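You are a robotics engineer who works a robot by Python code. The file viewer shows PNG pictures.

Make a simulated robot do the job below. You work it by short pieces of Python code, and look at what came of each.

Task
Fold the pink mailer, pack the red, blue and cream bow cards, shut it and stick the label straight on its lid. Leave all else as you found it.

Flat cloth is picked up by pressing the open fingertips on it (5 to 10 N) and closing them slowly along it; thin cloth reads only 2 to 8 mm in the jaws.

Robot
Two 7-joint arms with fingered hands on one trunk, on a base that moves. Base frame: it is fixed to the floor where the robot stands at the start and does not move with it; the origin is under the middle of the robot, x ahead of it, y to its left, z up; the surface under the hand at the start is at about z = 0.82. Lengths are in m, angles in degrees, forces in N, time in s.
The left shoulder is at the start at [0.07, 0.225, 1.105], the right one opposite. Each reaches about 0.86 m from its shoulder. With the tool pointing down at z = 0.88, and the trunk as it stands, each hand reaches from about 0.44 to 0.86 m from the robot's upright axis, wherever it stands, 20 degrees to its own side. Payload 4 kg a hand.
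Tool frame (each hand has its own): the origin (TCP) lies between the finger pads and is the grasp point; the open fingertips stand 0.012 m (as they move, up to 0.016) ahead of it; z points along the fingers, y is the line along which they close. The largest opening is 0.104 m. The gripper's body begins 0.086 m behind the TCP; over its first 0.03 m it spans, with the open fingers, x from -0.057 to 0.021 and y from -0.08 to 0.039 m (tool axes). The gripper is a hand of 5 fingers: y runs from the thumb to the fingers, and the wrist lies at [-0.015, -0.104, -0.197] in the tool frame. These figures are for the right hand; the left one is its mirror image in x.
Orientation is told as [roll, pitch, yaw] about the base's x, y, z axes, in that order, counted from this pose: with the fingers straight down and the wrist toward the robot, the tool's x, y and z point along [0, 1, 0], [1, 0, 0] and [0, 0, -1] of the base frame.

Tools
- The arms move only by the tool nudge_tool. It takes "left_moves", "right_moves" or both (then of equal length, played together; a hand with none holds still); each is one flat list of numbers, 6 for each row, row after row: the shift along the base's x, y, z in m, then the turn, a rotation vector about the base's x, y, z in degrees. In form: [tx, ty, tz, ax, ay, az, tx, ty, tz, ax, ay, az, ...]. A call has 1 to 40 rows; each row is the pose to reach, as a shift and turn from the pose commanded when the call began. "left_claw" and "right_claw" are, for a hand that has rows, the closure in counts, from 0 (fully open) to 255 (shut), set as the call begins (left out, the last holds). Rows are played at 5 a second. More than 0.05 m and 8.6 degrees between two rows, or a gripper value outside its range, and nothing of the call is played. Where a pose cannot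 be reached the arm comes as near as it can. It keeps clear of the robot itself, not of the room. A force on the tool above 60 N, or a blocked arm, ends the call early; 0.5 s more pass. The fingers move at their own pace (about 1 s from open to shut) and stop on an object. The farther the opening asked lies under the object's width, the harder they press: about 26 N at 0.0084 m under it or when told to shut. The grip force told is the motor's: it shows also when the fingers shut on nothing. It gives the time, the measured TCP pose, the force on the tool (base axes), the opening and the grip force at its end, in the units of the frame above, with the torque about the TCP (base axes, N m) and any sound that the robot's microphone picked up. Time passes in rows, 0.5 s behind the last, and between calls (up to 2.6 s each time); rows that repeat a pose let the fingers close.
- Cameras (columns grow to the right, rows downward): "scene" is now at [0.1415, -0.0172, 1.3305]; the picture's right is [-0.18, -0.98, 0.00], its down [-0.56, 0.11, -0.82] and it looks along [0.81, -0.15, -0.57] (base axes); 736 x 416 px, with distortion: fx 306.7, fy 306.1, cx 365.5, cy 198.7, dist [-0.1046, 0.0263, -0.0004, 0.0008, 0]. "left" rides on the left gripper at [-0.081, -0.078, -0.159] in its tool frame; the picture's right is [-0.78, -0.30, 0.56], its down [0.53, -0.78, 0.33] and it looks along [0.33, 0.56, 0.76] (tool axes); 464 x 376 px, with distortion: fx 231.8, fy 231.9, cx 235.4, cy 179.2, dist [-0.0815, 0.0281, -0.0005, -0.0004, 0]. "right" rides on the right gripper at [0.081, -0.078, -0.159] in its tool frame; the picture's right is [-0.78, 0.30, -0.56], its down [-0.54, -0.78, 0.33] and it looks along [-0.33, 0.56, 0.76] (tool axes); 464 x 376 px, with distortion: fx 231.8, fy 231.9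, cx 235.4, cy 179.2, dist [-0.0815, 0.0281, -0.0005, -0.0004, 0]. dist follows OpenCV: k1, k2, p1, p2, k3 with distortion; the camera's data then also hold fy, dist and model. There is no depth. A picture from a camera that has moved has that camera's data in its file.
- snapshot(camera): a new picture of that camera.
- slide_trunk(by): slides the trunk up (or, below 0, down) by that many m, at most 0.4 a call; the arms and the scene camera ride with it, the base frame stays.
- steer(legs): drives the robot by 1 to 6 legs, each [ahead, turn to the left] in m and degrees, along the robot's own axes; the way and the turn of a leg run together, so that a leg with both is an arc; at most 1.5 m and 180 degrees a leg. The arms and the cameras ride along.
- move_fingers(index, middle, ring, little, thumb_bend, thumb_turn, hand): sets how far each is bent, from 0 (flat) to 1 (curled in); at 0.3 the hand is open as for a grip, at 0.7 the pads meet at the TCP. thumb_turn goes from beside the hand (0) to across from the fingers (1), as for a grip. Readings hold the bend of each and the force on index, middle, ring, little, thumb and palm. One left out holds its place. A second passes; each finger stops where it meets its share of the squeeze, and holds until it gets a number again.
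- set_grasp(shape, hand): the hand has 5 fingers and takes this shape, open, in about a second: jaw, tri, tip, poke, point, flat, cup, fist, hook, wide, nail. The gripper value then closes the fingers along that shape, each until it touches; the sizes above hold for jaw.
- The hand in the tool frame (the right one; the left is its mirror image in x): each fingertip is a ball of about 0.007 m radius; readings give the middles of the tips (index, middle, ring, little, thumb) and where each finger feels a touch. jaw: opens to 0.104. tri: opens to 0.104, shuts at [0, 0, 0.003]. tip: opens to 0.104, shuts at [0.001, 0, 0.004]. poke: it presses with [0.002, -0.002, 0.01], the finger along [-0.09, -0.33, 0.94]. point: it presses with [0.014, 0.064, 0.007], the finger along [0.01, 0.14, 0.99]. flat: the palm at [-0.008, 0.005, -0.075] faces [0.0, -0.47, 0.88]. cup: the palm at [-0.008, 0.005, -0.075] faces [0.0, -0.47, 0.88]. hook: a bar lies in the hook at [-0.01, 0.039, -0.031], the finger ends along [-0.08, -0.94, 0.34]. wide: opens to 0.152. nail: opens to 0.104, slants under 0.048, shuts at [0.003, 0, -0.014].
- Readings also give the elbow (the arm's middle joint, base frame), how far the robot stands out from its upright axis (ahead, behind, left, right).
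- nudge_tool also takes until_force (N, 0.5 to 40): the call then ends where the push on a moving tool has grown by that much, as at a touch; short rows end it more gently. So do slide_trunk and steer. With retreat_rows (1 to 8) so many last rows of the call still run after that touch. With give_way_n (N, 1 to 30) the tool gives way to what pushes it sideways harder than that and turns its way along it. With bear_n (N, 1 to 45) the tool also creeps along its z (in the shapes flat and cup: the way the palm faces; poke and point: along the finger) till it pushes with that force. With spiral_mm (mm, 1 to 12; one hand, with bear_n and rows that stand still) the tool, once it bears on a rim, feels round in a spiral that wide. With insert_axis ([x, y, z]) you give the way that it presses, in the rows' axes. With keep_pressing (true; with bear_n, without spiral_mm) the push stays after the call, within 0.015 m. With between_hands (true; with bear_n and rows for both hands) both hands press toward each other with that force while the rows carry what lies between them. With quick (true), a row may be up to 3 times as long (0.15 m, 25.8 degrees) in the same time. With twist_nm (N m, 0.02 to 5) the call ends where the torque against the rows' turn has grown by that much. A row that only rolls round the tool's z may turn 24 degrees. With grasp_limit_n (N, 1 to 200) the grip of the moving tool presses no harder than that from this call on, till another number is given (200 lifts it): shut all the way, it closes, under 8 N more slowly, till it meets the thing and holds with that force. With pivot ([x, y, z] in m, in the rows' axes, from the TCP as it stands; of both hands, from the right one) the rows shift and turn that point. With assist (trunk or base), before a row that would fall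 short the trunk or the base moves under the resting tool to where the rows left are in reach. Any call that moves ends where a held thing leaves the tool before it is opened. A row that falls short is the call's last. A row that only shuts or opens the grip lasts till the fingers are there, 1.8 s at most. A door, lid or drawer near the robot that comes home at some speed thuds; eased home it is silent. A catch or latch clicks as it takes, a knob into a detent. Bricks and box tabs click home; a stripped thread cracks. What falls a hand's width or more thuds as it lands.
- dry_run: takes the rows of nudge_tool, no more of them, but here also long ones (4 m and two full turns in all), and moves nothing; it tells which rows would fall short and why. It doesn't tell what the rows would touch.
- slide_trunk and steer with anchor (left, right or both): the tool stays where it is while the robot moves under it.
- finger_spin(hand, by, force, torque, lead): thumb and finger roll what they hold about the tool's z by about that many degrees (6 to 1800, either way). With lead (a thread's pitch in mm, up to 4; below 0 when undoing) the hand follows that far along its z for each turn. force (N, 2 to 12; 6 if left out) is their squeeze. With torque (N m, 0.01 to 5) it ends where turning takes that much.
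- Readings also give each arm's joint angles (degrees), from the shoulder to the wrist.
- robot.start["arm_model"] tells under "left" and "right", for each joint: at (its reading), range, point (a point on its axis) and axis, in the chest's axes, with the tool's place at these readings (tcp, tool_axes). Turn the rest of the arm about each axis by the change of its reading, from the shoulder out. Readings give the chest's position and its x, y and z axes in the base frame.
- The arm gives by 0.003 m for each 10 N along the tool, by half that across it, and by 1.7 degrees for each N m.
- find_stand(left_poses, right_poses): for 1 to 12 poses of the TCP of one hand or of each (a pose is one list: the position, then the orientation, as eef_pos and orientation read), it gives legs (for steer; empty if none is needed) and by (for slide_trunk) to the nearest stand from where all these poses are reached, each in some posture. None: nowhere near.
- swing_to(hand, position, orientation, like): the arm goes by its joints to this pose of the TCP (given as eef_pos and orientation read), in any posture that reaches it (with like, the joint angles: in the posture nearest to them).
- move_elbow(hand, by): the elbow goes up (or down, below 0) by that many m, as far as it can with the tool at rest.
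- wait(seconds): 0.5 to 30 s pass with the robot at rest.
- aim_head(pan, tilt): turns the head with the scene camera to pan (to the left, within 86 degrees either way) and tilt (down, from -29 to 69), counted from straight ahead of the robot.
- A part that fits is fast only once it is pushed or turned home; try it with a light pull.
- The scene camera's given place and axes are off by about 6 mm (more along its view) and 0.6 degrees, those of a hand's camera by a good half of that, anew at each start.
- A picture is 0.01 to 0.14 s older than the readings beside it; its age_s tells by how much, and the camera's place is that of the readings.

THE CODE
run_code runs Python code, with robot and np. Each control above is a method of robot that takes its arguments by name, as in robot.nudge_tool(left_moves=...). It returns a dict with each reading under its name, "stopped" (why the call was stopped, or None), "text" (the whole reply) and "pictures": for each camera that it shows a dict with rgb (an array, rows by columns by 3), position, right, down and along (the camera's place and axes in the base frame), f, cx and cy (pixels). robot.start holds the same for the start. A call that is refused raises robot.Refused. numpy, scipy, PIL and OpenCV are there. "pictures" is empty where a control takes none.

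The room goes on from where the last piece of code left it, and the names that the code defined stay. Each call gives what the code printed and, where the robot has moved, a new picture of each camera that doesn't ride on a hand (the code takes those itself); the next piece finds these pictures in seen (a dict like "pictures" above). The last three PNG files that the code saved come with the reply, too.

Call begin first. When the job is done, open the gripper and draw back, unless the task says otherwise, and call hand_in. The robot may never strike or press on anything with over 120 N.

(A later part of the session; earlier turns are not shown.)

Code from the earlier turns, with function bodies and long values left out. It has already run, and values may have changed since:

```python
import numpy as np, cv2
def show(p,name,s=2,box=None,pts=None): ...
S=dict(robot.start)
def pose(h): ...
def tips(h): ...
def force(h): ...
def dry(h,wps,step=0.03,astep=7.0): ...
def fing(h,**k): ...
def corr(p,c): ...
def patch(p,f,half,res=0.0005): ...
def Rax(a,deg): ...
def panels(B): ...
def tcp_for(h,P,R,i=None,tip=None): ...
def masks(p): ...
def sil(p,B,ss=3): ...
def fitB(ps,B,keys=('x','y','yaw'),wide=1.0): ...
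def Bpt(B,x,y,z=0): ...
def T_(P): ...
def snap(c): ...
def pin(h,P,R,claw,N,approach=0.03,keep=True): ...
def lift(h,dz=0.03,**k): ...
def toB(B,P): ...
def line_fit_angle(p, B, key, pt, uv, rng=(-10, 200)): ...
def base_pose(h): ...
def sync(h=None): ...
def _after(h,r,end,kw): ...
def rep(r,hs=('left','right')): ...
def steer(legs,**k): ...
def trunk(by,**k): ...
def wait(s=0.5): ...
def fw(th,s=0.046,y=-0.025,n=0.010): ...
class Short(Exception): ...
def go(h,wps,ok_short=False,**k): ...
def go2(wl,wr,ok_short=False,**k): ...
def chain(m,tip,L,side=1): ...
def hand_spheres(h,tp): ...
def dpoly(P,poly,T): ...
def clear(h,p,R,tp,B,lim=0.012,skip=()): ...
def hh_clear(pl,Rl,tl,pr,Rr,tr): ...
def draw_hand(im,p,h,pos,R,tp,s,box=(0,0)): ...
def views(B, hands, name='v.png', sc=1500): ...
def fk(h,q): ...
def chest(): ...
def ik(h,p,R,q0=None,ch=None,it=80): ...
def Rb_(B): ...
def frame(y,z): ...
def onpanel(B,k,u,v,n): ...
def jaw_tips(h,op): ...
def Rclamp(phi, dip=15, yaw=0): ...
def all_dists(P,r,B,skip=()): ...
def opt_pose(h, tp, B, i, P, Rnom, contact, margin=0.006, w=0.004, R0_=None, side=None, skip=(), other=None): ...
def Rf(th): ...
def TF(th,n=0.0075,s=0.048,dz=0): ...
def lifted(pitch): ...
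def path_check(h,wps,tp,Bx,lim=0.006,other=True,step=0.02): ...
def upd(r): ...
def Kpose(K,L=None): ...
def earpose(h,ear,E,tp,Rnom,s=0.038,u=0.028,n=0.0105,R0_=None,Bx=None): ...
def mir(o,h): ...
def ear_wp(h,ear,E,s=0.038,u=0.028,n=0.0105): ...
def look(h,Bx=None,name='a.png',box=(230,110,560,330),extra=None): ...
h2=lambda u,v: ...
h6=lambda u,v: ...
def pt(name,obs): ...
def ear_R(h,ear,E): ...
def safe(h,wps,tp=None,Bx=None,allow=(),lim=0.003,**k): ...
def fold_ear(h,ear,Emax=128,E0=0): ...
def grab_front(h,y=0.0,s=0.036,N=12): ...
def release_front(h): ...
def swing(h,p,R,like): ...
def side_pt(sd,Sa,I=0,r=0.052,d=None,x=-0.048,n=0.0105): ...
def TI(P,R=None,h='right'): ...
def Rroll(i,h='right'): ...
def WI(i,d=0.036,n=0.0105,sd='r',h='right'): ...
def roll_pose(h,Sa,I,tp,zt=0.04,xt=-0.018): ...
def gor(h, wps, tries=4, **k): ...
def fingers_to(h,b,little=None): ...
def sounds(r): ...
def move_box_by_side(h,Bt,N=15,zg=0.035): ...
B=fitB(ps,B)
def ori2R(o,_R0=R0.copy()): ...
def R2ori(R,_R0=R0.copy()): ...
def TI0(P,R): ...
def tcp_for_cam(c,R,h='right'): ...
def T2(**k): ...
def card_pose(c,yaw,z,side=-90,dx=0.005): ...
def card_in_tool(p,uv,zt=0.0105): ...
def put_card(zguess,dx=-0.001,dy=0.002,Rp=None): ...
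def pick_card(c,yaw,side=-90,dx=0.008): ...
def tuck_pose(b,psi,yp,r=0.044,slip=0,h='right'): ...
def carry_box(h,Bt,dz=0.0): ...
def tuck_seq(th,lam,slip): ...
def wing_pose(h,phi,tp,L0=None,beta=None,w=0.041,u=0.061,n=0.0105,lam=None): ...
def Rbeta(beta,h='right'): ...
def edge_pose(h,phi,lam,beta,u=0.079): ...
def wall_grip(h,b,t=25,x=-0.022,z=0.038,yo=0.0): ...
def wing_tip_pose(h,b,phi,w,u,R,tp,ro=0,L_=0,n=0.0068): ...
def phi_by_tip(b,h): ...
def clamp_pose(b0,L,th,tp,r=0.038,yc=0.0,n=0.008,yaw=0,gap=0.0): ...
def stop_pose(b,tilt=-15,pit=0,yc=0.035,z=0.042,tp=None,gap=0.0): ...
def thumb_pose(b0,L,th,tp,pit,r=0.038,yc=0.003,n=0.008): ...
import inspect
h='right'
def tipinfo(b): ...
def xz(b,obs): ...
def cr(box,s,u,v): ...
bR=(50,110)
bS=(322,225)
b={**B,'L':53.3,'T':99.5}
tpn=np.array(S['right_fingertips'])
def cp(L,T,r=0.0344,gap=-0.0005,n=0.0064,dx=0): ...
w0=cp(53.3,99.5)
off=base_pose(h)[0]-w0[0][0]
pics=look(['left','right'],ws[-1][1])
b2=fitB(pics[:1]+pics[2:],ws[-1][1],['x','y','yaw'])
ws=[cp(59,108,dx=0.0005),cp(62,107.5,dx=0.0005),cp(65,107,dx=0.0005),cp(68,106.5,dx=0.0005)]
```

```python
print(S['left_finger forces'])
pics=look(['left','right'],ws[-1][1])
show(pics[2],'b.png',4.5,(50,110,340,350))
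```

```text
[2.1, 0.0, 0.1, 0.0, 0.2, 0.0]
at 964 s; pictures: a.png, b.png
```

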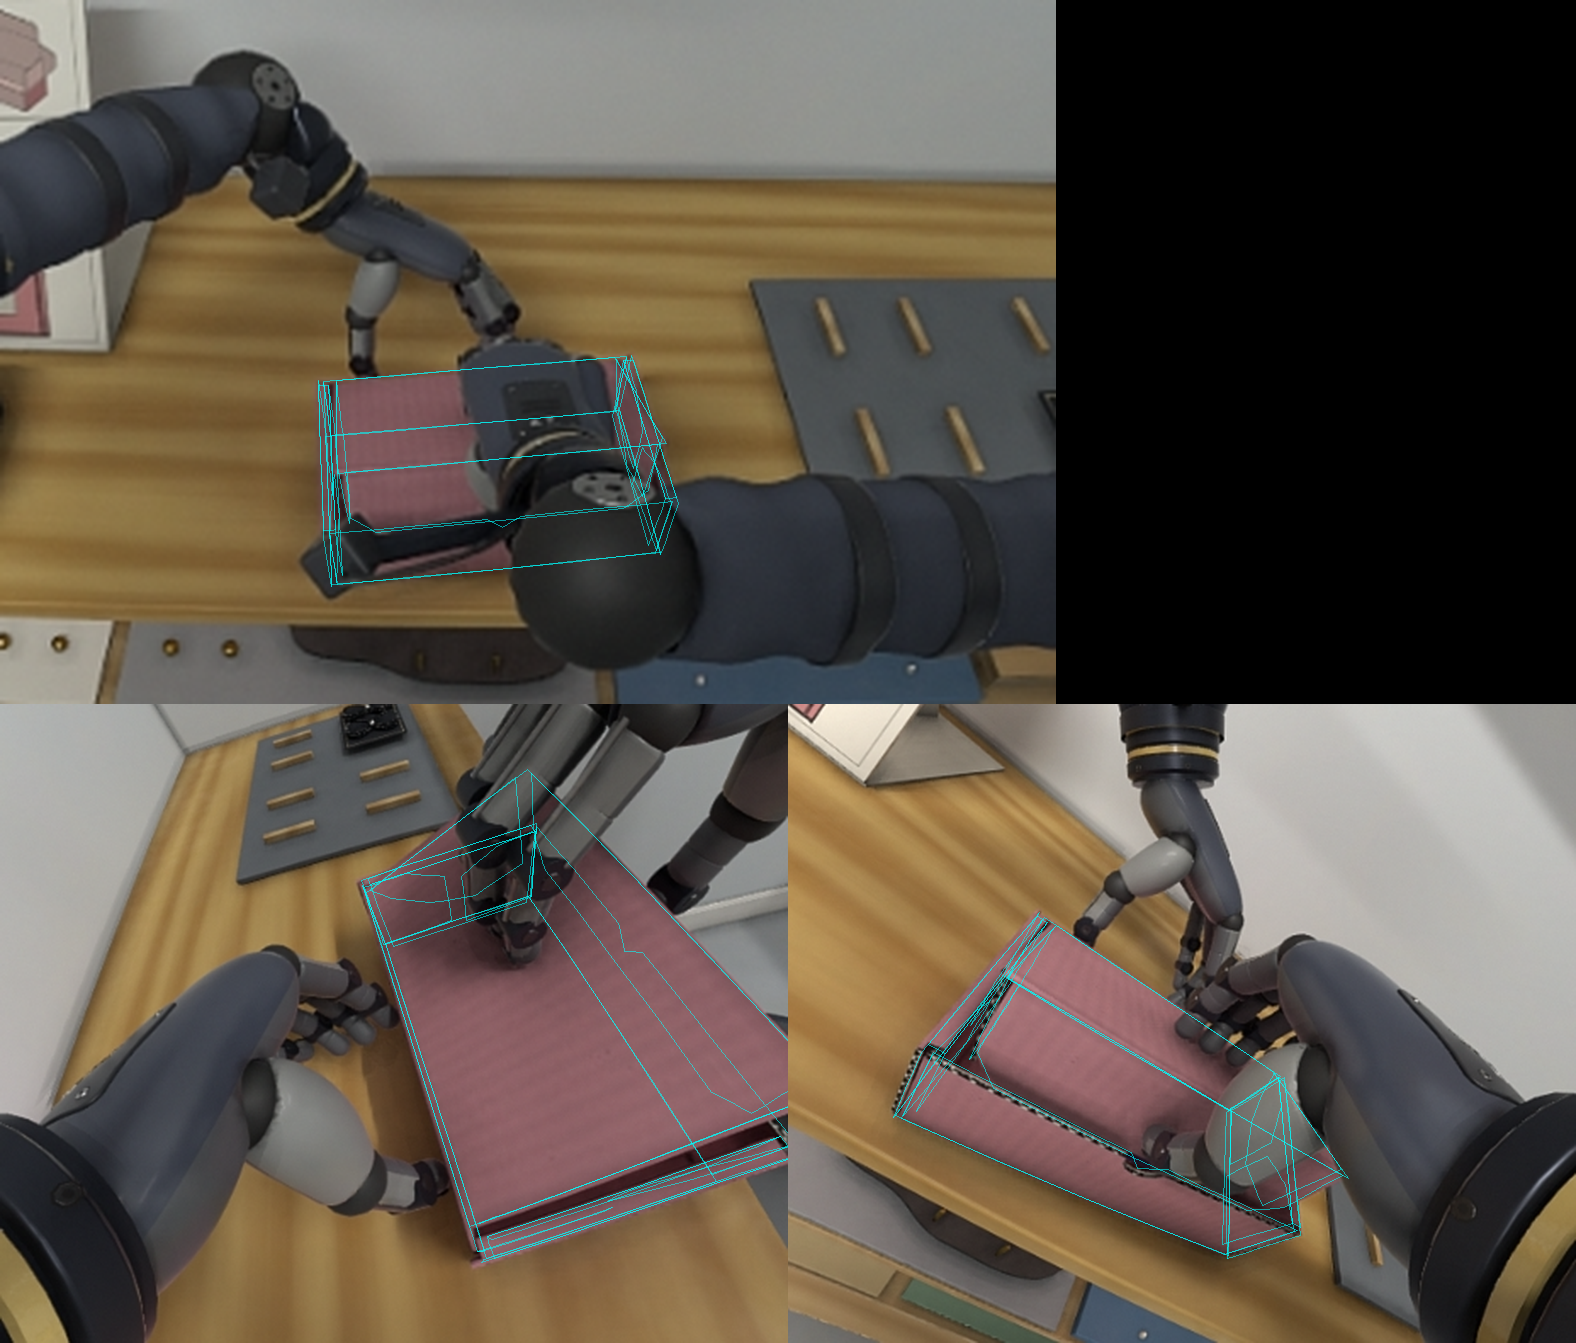

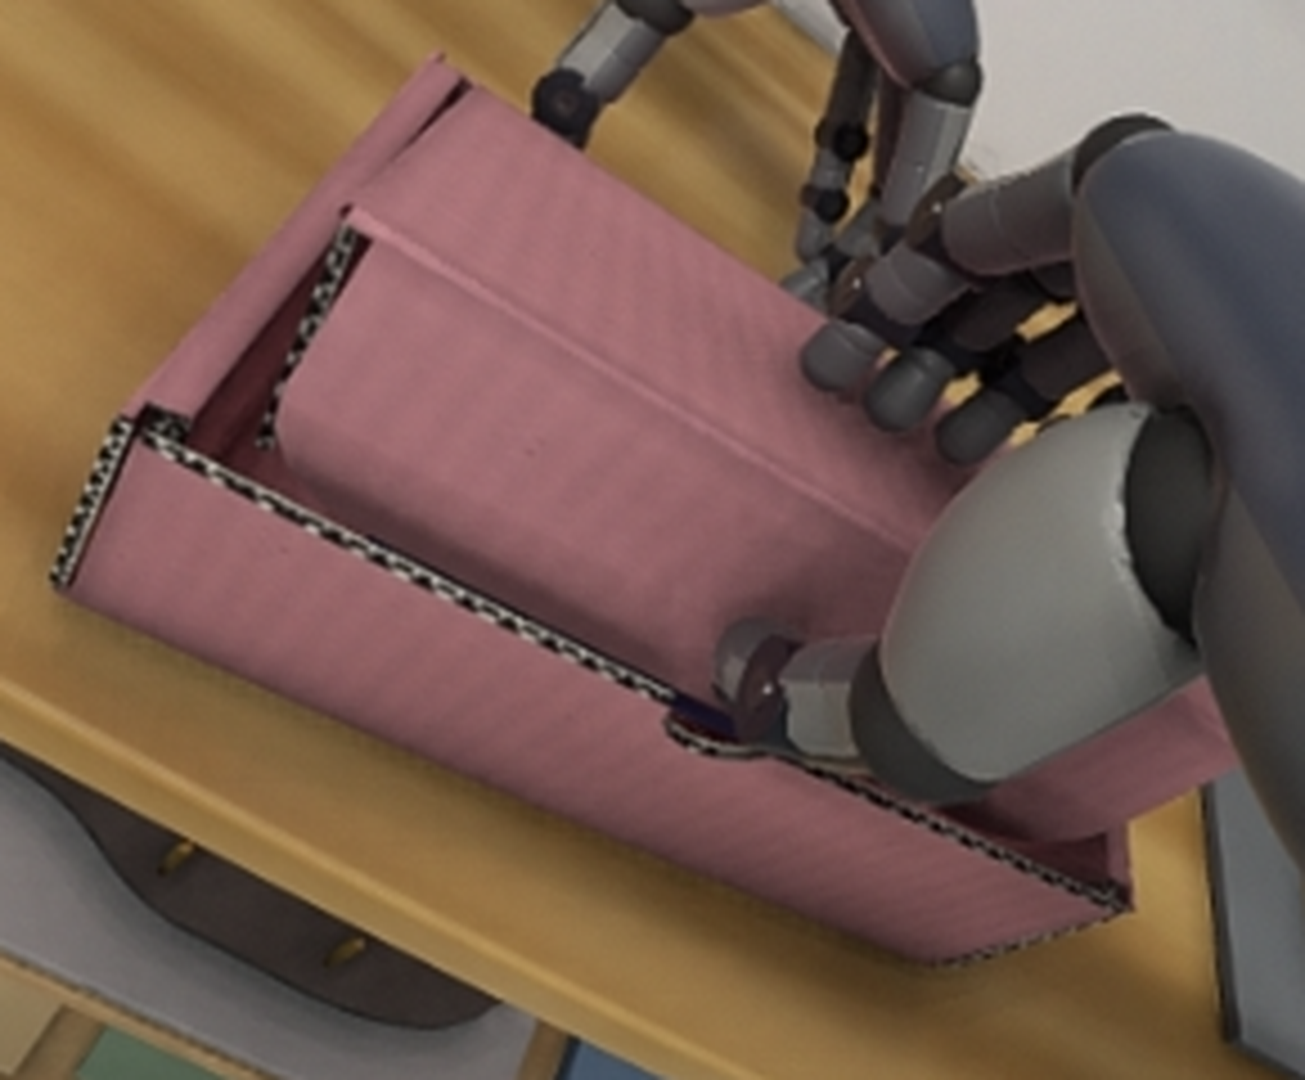

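```python
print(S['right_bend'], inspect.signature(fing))
r=fing(h,thumb_bend=S['right_bend'][4]-0.04)
print(S['right_finger forces'],S['right_bend'],[toB(B,t).round(4) for t in tips(h)])
p,R=base_pose(h); tpc=np.array(S['right_fingertips']); piv=p+R@tpc[1]
ws=[]
for a in (5,10,15):
    Rn=Rb_(B)@Rax([0,1,0],a)@Rb_(B).T@R; ws.append((piv-Rn@tpc[1],Rn))
print([toB(B,w[0]+w[1]@tpc[4]).round(4) for w in ws],R2ori(ws[-1][1]))
r=gor(h,ws,step=0.004,astep=2.5,hold=2)
pics=look(['left','right'],{**B,'L':68,'T':103})
```

```text
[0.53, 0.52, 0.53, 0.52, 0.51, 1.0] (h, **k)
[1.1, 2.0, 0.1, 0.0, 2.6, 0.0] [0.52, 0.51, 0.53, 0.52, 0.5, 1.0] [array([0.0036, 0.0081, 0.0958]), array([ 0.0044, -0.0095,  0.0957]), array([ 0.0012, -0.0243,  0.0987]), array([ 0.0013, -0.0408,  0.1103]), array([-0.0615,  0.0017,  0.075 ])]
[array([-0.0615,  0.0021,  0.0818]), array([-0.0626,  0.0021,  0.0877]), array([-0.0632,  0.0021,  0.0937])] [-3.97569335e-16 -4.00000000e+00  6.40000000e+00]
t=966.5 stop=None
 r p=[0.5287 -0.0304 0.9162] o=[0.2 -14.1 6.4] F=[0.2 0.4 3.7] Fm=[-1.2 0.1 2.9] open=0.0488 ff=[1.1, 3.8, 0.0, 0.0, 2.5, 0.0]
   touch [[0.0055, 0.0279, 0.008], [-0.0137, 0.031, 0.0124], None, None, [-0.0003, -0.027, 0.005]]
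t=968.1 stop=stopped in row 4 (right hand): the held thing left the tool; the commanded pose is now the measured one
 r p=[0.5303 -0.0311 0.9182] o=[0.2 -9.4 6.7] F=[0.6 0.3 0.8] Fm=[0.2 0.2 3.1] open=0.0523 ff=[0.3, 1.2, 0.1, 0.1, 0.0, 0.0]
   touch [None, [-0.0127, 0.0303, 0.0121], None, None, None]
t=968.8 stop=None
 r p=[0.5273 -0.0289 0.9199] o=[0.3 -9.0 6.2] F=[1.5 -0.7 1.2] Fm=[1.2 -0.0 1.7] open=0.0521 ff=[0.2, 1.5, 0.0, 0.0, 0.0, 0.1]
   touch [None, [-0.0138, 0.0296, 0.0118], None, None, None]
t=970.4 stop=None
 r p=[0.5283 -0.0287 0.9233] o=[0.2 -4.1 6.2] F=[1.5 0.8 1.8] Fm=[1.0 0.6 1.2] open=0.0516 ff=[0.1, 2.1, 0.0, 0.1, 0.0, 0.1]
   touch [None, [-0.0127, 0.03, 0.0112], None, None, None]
at 970 s; pictures: scene, a.png
```

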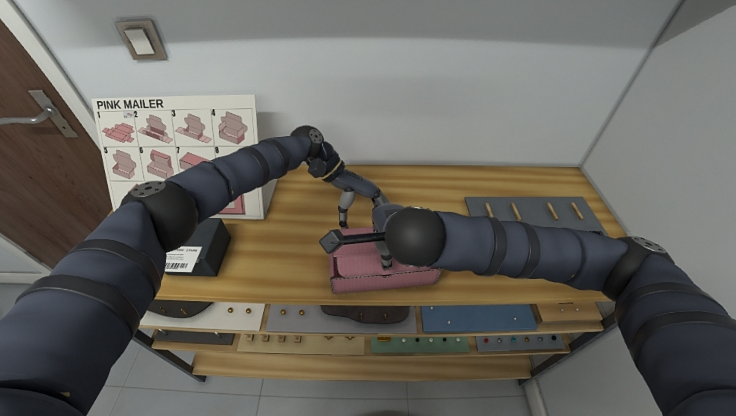

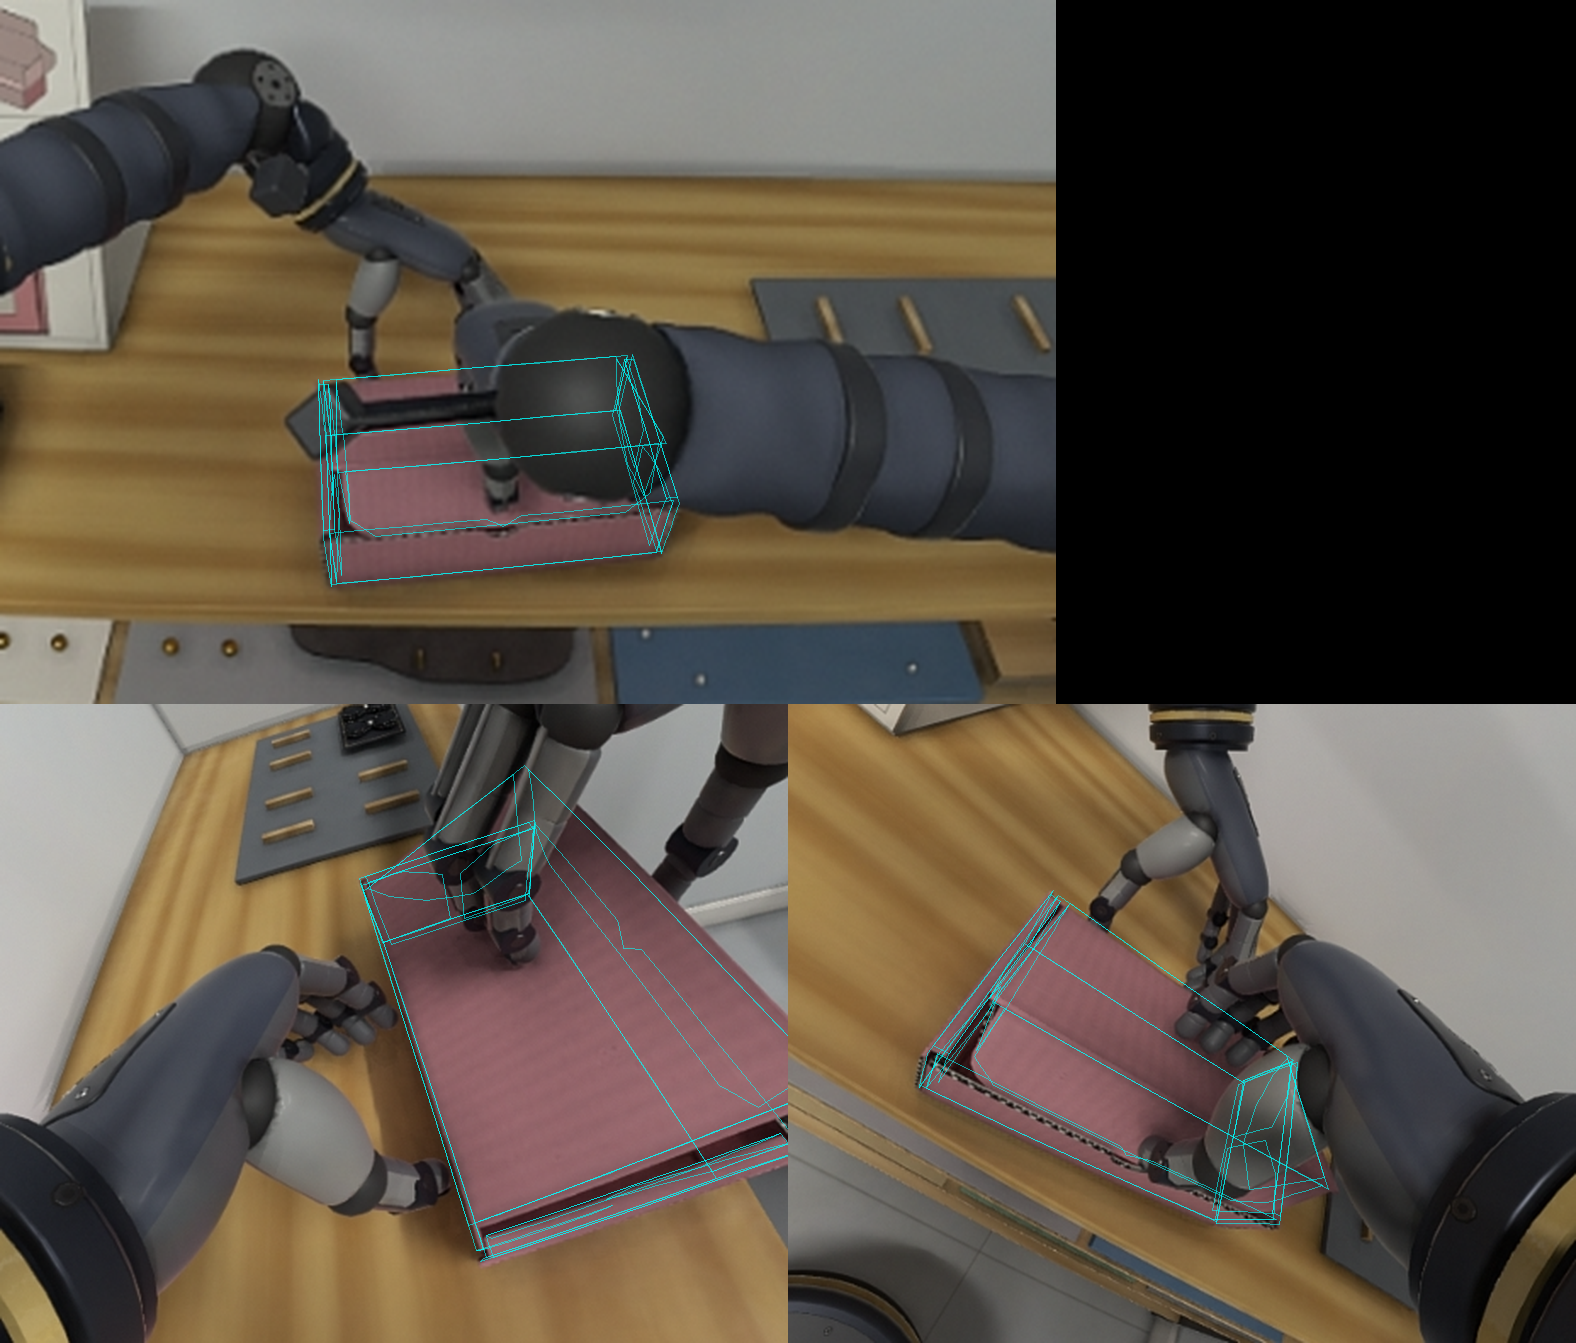

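```python
B.update(x=0.554,y=-0.0293,yaw=6.4)
tpc=np.array(S['right_fingertips']); b={**B,'L':69}
TL=panels(b)['TL']; Lc=(tips(h)[1]-TL[0])@TL[1]; print(Lc)
def lidp(L,pit,u=None):
    TL=panels({**B,'L':L})['TL']; q=Lc.copy()
    if u is not None: q[0]=u
    R=Rb_(B)@ori2R([0,pit,0]); return TL[0]+TL[1]@q-R@tpc[1],R
ws=[lidp(70,3),lidp(74,8),lidp(79,10),lidp(84,10)]
print(dry(h,ws) if 'dry' in globals() else '')
r=gor(h,ws,step=0.003,astep=2.5,hold=2)
pics=look(['left','right'],{**B,'L':84,'T':95})
```

```text
[ 0.06554489 -0.00755885 -0.0127094 ]
every row is in reach
t=971.4 stop=None
 r p=[0.5267 -0.0278 0.9271] o=[0.2 2.8 6.5] F=[1.3 0.5 0.9] Fm=[1.0 0.3 1.6] open=0.0516 ff=[0.0, 1.8, 0.0, 0.0, 0.1, 0.0]
   touch [None, [-0.0114, 0.0303, 0.0121], None, None, None]
t=972.3 stop=None
 r p=[0.5254 -0.0290 0.9251] o=[0.1 7.6 6.5] F=[1.1 -0.2 2.6] Fm=[1.7 0.6 3.0] open=0.0516 ff=[0.0, 3.2, 0.0, 0.0, 0.0, 0.0]
   touch [None, [-0.0108, 0.0299, 0.0115], None, None, None]
t=973.3 stop=None
 r p=[0.5235 -0.0298 0.9214] o=[-0.0 9.9 6.5] F=[2.2 -0.3 2.9] Fm=[1.8 0.6 3.4] open=0.0516 ff=[1.1, 2.3, 0.0, 0.0, 0.1, 0.0]
   touch [[0.0111, 0.0315, 0.0125], [-0.0093, 0.0294, 0.0109], None, None, None]
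t=974.4 stop=None
 r p=[0.5201 -0.0299 0.9148] o=[0.1 10.0 6.5] F=[0.8 0.5 2.8] Fm=[1.7 0.5 2.7] open=0.0521 ff=[2.1, 0.6, 0.1, 0.0, 0.0, 0.0]
   touch [[0.0103, 0.0317, 0.0125], [-0.0062, 0.0288, 0.0124], None, None, None]
at 974 s; pictures: scene, a.png
```

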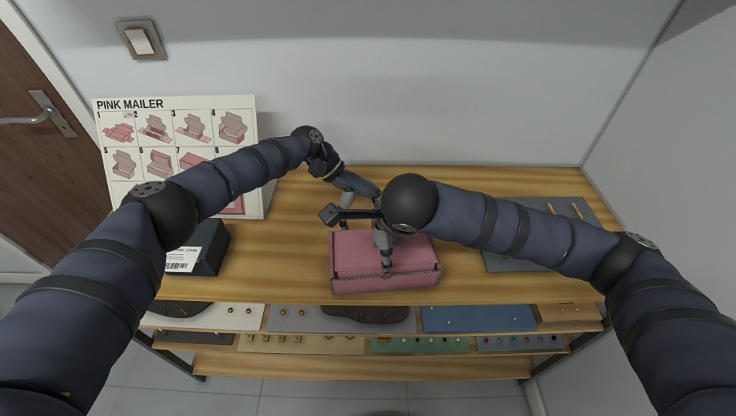

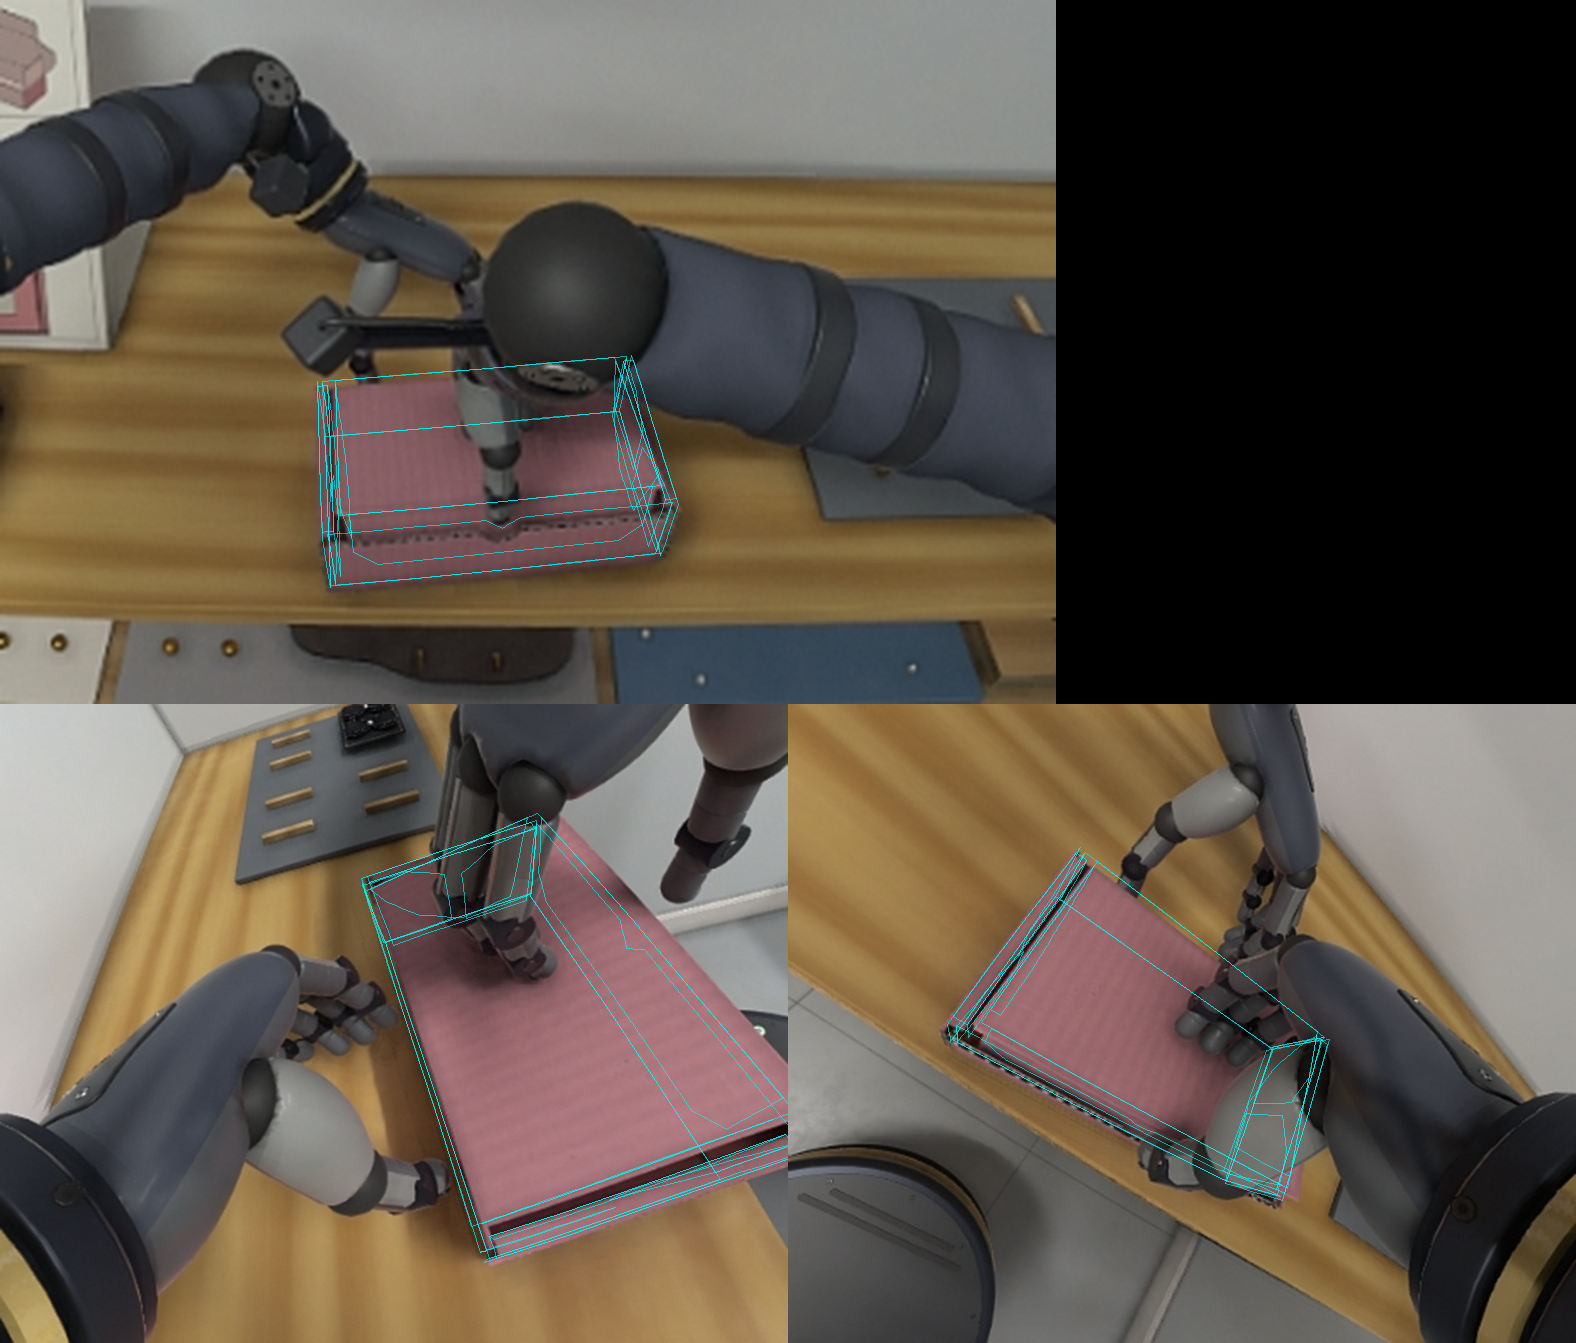

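```python
print([toB(B,t).round(4) for t in tips(h)])
p,R=base_pose(h)
for dz in (0.004,0.008,0.011,0.013,0.015,0.017):
    r=go(h,[(p+[0.0005,0,-dz],R)],step=0.002,hold=2)
    print('   tip z',toB(B,tips(h)[1])[2].round(4))
    if force(h)[2]>9 or r['stopped']: break
pics=look(['left','right'],{**B,'L':91,'T':90})
```

```text
[array([-0.0049,  0.009 ,  0.083 ]), array([-0.0042, -0.0084,  0.0833]), array([-0.0044, -0.0234,  0.0867]), array([ 0.0014, -0.0399,  0.0968]), array([-0.0701,  0.0015,  0.0944])]
t=975.4 stop=None
 r p=[0.5216 -0.0297 0.9117] o=[0.1 10.1 6.5] F=[1.0 -0.5 3.3] Fm=[0.6 0.4 2.6] open=0.0507 ff=[2.1, 0.7, 0.0, 0.0, 0.1, 0.0]
   touch [[0.0101, 0.0305, 0.0124], [-0.0065, 0.0288, 0.0124], None, None, None]
   tip z 0.0802
t=976.3 stop=None
 r p=[0.5209 -0.0308 0.9073] o=[-0.0 10.2 6.5] F=[-0.4 -0.2 2.7] Fm=[0.0 -0.5 2.9] open=0.0502 ff=[2.5, 0.1, 0.1, 0.0, 0.0, 0.0]
   touch [[0.0095, 0.03, 0.011], None, None, None, None]
   tip z 0.0757
t=977.2 stop=None
 r p=[0.5215 -0.0301 0.9047] o=[0.0 10.1 6.5] F=[0.4 1.1 3.0] Fm=[-0.3 0.2 2.7] open=0.0499 ff=[2.3, 0.3, 0.0, 0.1, 0.1, 0.0]
   touch [[0.0096, 0.0299, 0.0111], [-0.0068, 0.0285, 0.0123], None, None, None]
   tip z 0.0732
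t=977.9 stop=None
 r p=[0.5214 -0.0291 0.9030] o=[0.1 10.2 6.5] F=[-0.4 -0.7 1.6] Fm=[-0.6 0.1 2.1] open=0.05 ff=[1.8, 0.0, 0.0, 0.0, 0.0, 0.0]
   touch [[0.0095, 0.0292, 0.0111], None, None, None, None]
   tip z 0.0715
t=978.6 stop=None
 r p=[0.5220 -0.0303 0.9013] o=[0.1 10.1 6.5] F=[-0.3 -0.4 1.9] Fm=[-0.8 -0.0 2.6] open=0.0495 ff=[2.1, 0.2, 0.1, 0.0, 0.0, 0.0]
   touch [[0.0095, 0.0284, 0.0107], [-0.007, 0.0286, 0.0123], None, None, None]
   tip z 0.0704
t=979.3 stop=None
 r p=[0.5215 -0.0294 0.8999] o=[0.1 10.1 6.5] F=[-0.0 -0.5 2.7] Fm=[-0.4 0.1 3.4] open=0.0498 ff=[2.8, 0.4, 0.0, 0.0, 0.1, 0.0]
   touch [[0.0094, 0.0291, 0.0108], [-0.0072, 0.0281, 0.0122], None, None, None]
   tip z 0.069
at 979 s; pictures: scene, a.png
```

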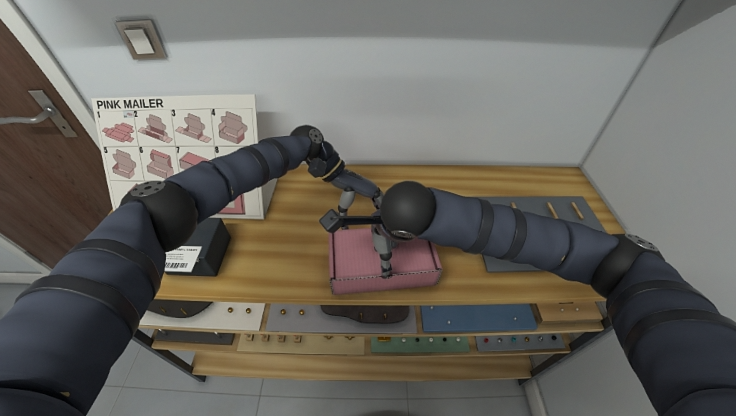

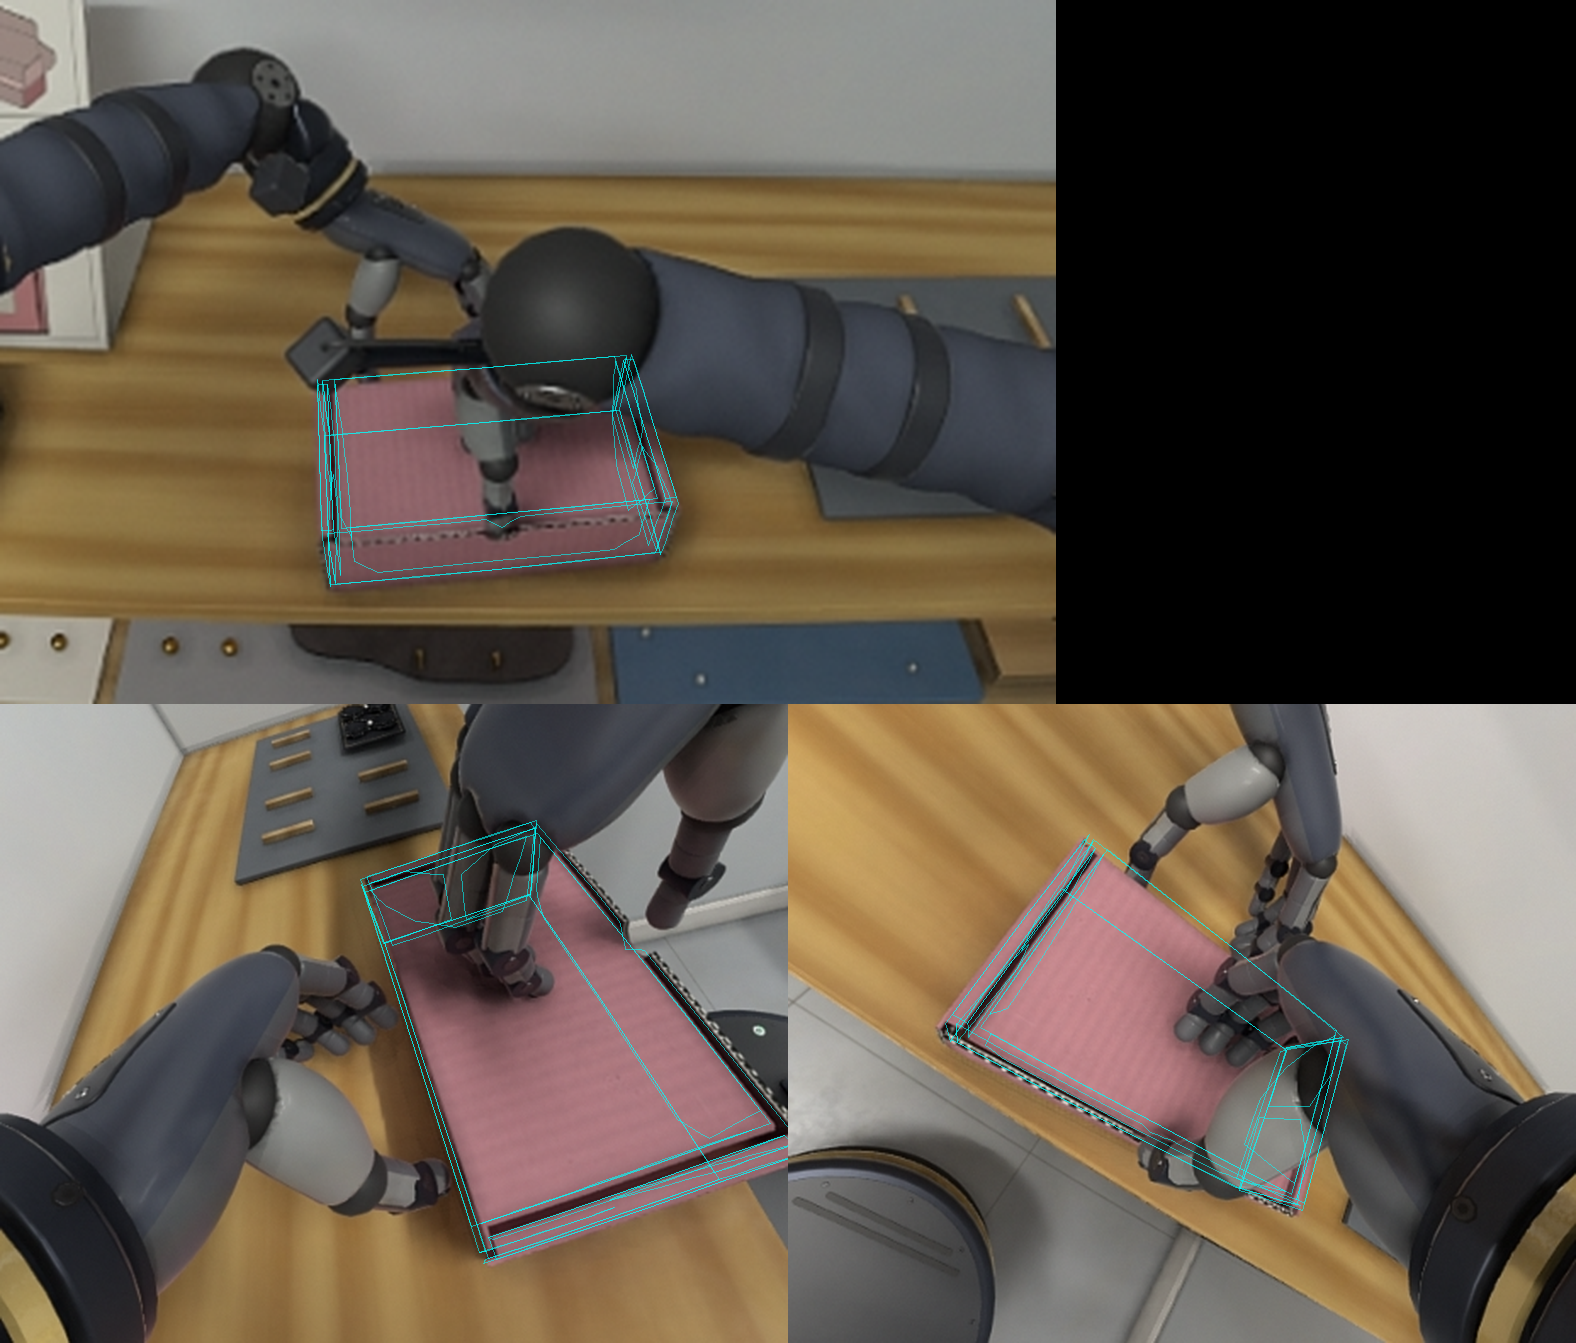

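```python
p,R=base_pose(h)
for dz in (0.001,0.002,0.003,0.004,0.005):
    r=go(h,[(p+[0,0,-dz],R)],step=0.001,hold=3)
    print('   tip z',toB(B,tips(h)[0])[2].round(4),toB(B,tips(h)[1])[2].round(4))
    if S['right_mean force'][2]>7 or r['stopped']: break
pics=look(['left','right'],{**B,'L':92,'T':90})
```

```text
t=980.2 stop=None
 r p=[0.5219 -0.0294 0.8995] o=[0.1 9.7 6.4] F=[-0.5 0.6 5.4] Fm=[-0.3 -0.4 5.6] open=0.0493 ff=[4.8, 1.0, 0.0, 0.0, 0.0, 0.0]
   touch [[0.0097, 0.0289, 0.0104], [-0.0066, 0.0279, 0.0111], None, None, None]
   tip z 0.069 0.069
t=981.1 stop=None
 r p=[0.5224 -0.0290 0.8988] o=[0.2 9.6 6.4] F=[-0.4 -0.8 8.1] Fm=[-0.4 -0.6 7.6] open=0.0488 ff=[6.5, 1.2, 0.0, 0.0, 0.0, 0.0]
   touch [[0.01, 0.0281, 0.0111], [-0.0065, 0.0265, 0.0107], None, None, None]
   tip z 0.069 0.0683
at 981 s; pictures: scene, a.png
```

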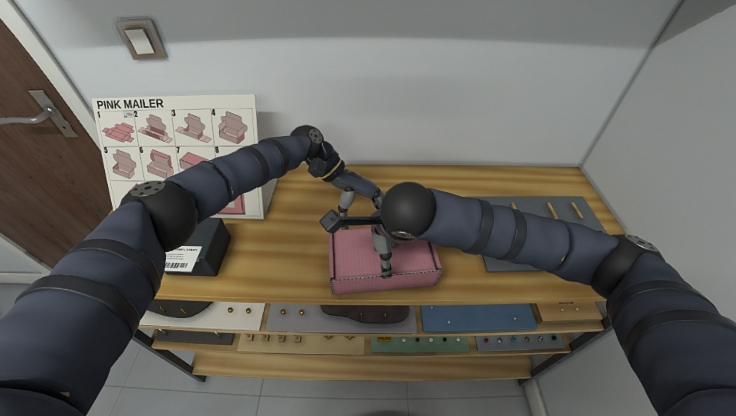

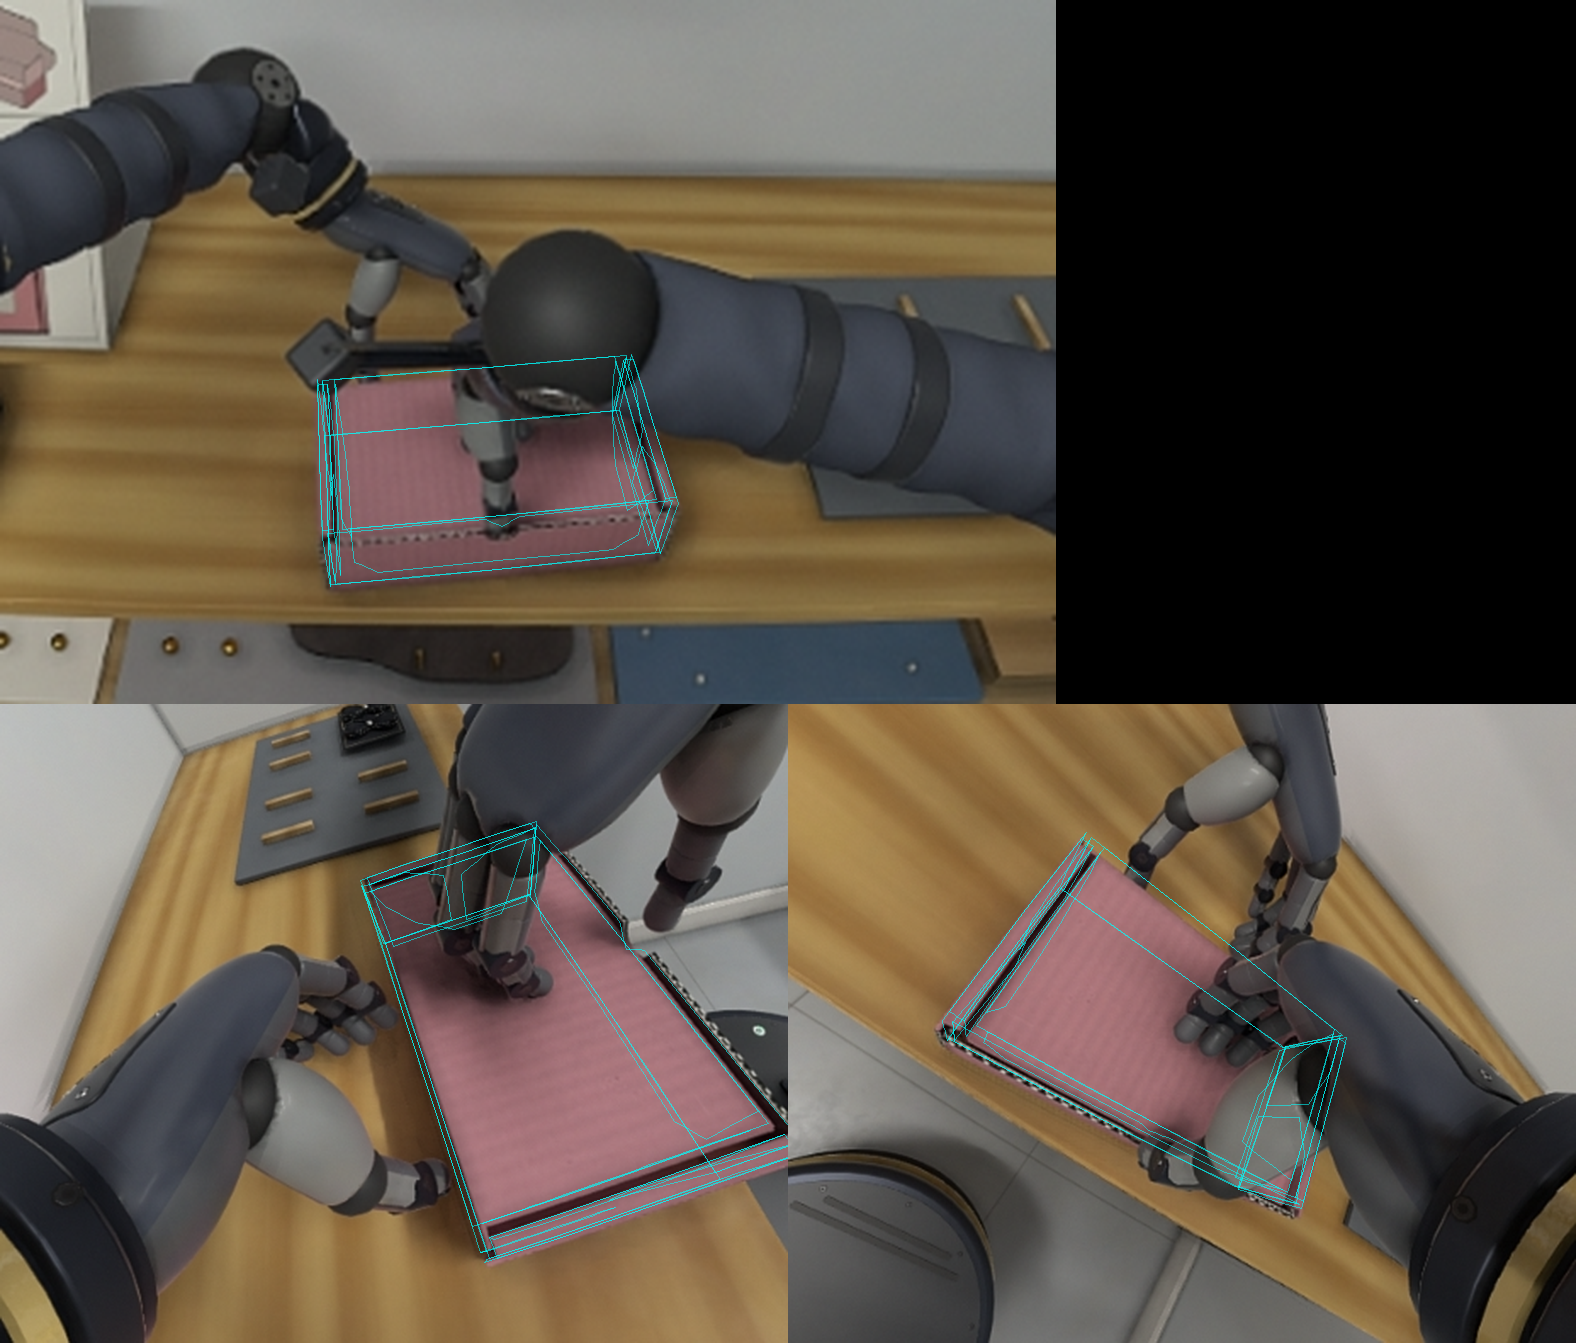

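```python
r=wait(3); print(sounds(r))
p,R=base_pose(h)
for dz in (0.002,0.004,0.006,0.008,0.012):
    r=go(h,[(p+[0,0,dz],R)],step=0.001,hold=3)
    print('   tip z',toB(B,tips(h)[0])[2].round(4),toB(B,tips(h)[1])[2].round(4))
pics=look(['left','right'],{**B,'L':92,'T':90})
```

```text
[]
t=985.2 stop=None
 r p=[0.5224 -0.0290 0.8990] o=[0.2 9.9 6.5] F=[-0.7 -0.4 5.3] Fm=[-0.7 -0.2 5.3] open=0.0489 ff=[4.3, 0.7, 0.0, 0.1, 0.0, 0.1]
   touch [[0.01, 0.0282, 0.0107], [-0.0072, 0.0274, 0.0111], None, None, None]
   tip z 0.069 0.0683
t=986.3 stop=None
 r p=[0.5215 -0.0297 0.9000] o=[0.1 10.1 6.5] F=[-1.4 0.4 1.4] Fm=[-0.6 0.1 1.6] open=0.0499 ff=[1.3, 0.0, 0.0, 0.1, 0.0, 0.1]
   touch [[0.0099, 0.0291, 0.011], None, None, None, None]
   tip z 0.0691 0.0678
t=987.4 stop=None
 r p=[0.5213 -0.0298 0.9030] o=[-0.0 10.2 6.5] F=[-0.1 -0.2 0.0] Fm=[-0.1 -0.0 0.1] open=0.0523 ff=[0.1, 0.0, 0.0, 0.1, 0.0, 0.0]
   tip z 0.0713 0.0708
t=988.5 stop=None
 r p=[0.5228 -0.0291 0.9030] o=[0.2 10.2 6.6] F=[0.1 0.7 -1.3] Fm=[0.3 0.2 0.2] open=0.0524 ff=[0.0, 0.1, 0.0, 0.0, 0.0, 0.1]
   tip z 0.0713 0.0707
t=990.0 stop=None
 r p=[0.5233 -0.0286 0.9070] o=[0.1 10.2 6.6] F=[0.5 0.4 0.8] Fm=[-0.4 0.1 -0.3] open=0.0524 ff=[0.0, 0.0, 0.0, 0.0, 0.0, 0.1]
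   tip z 0.0753 0.0747
at 990 s; pictures: scene, a.png
```

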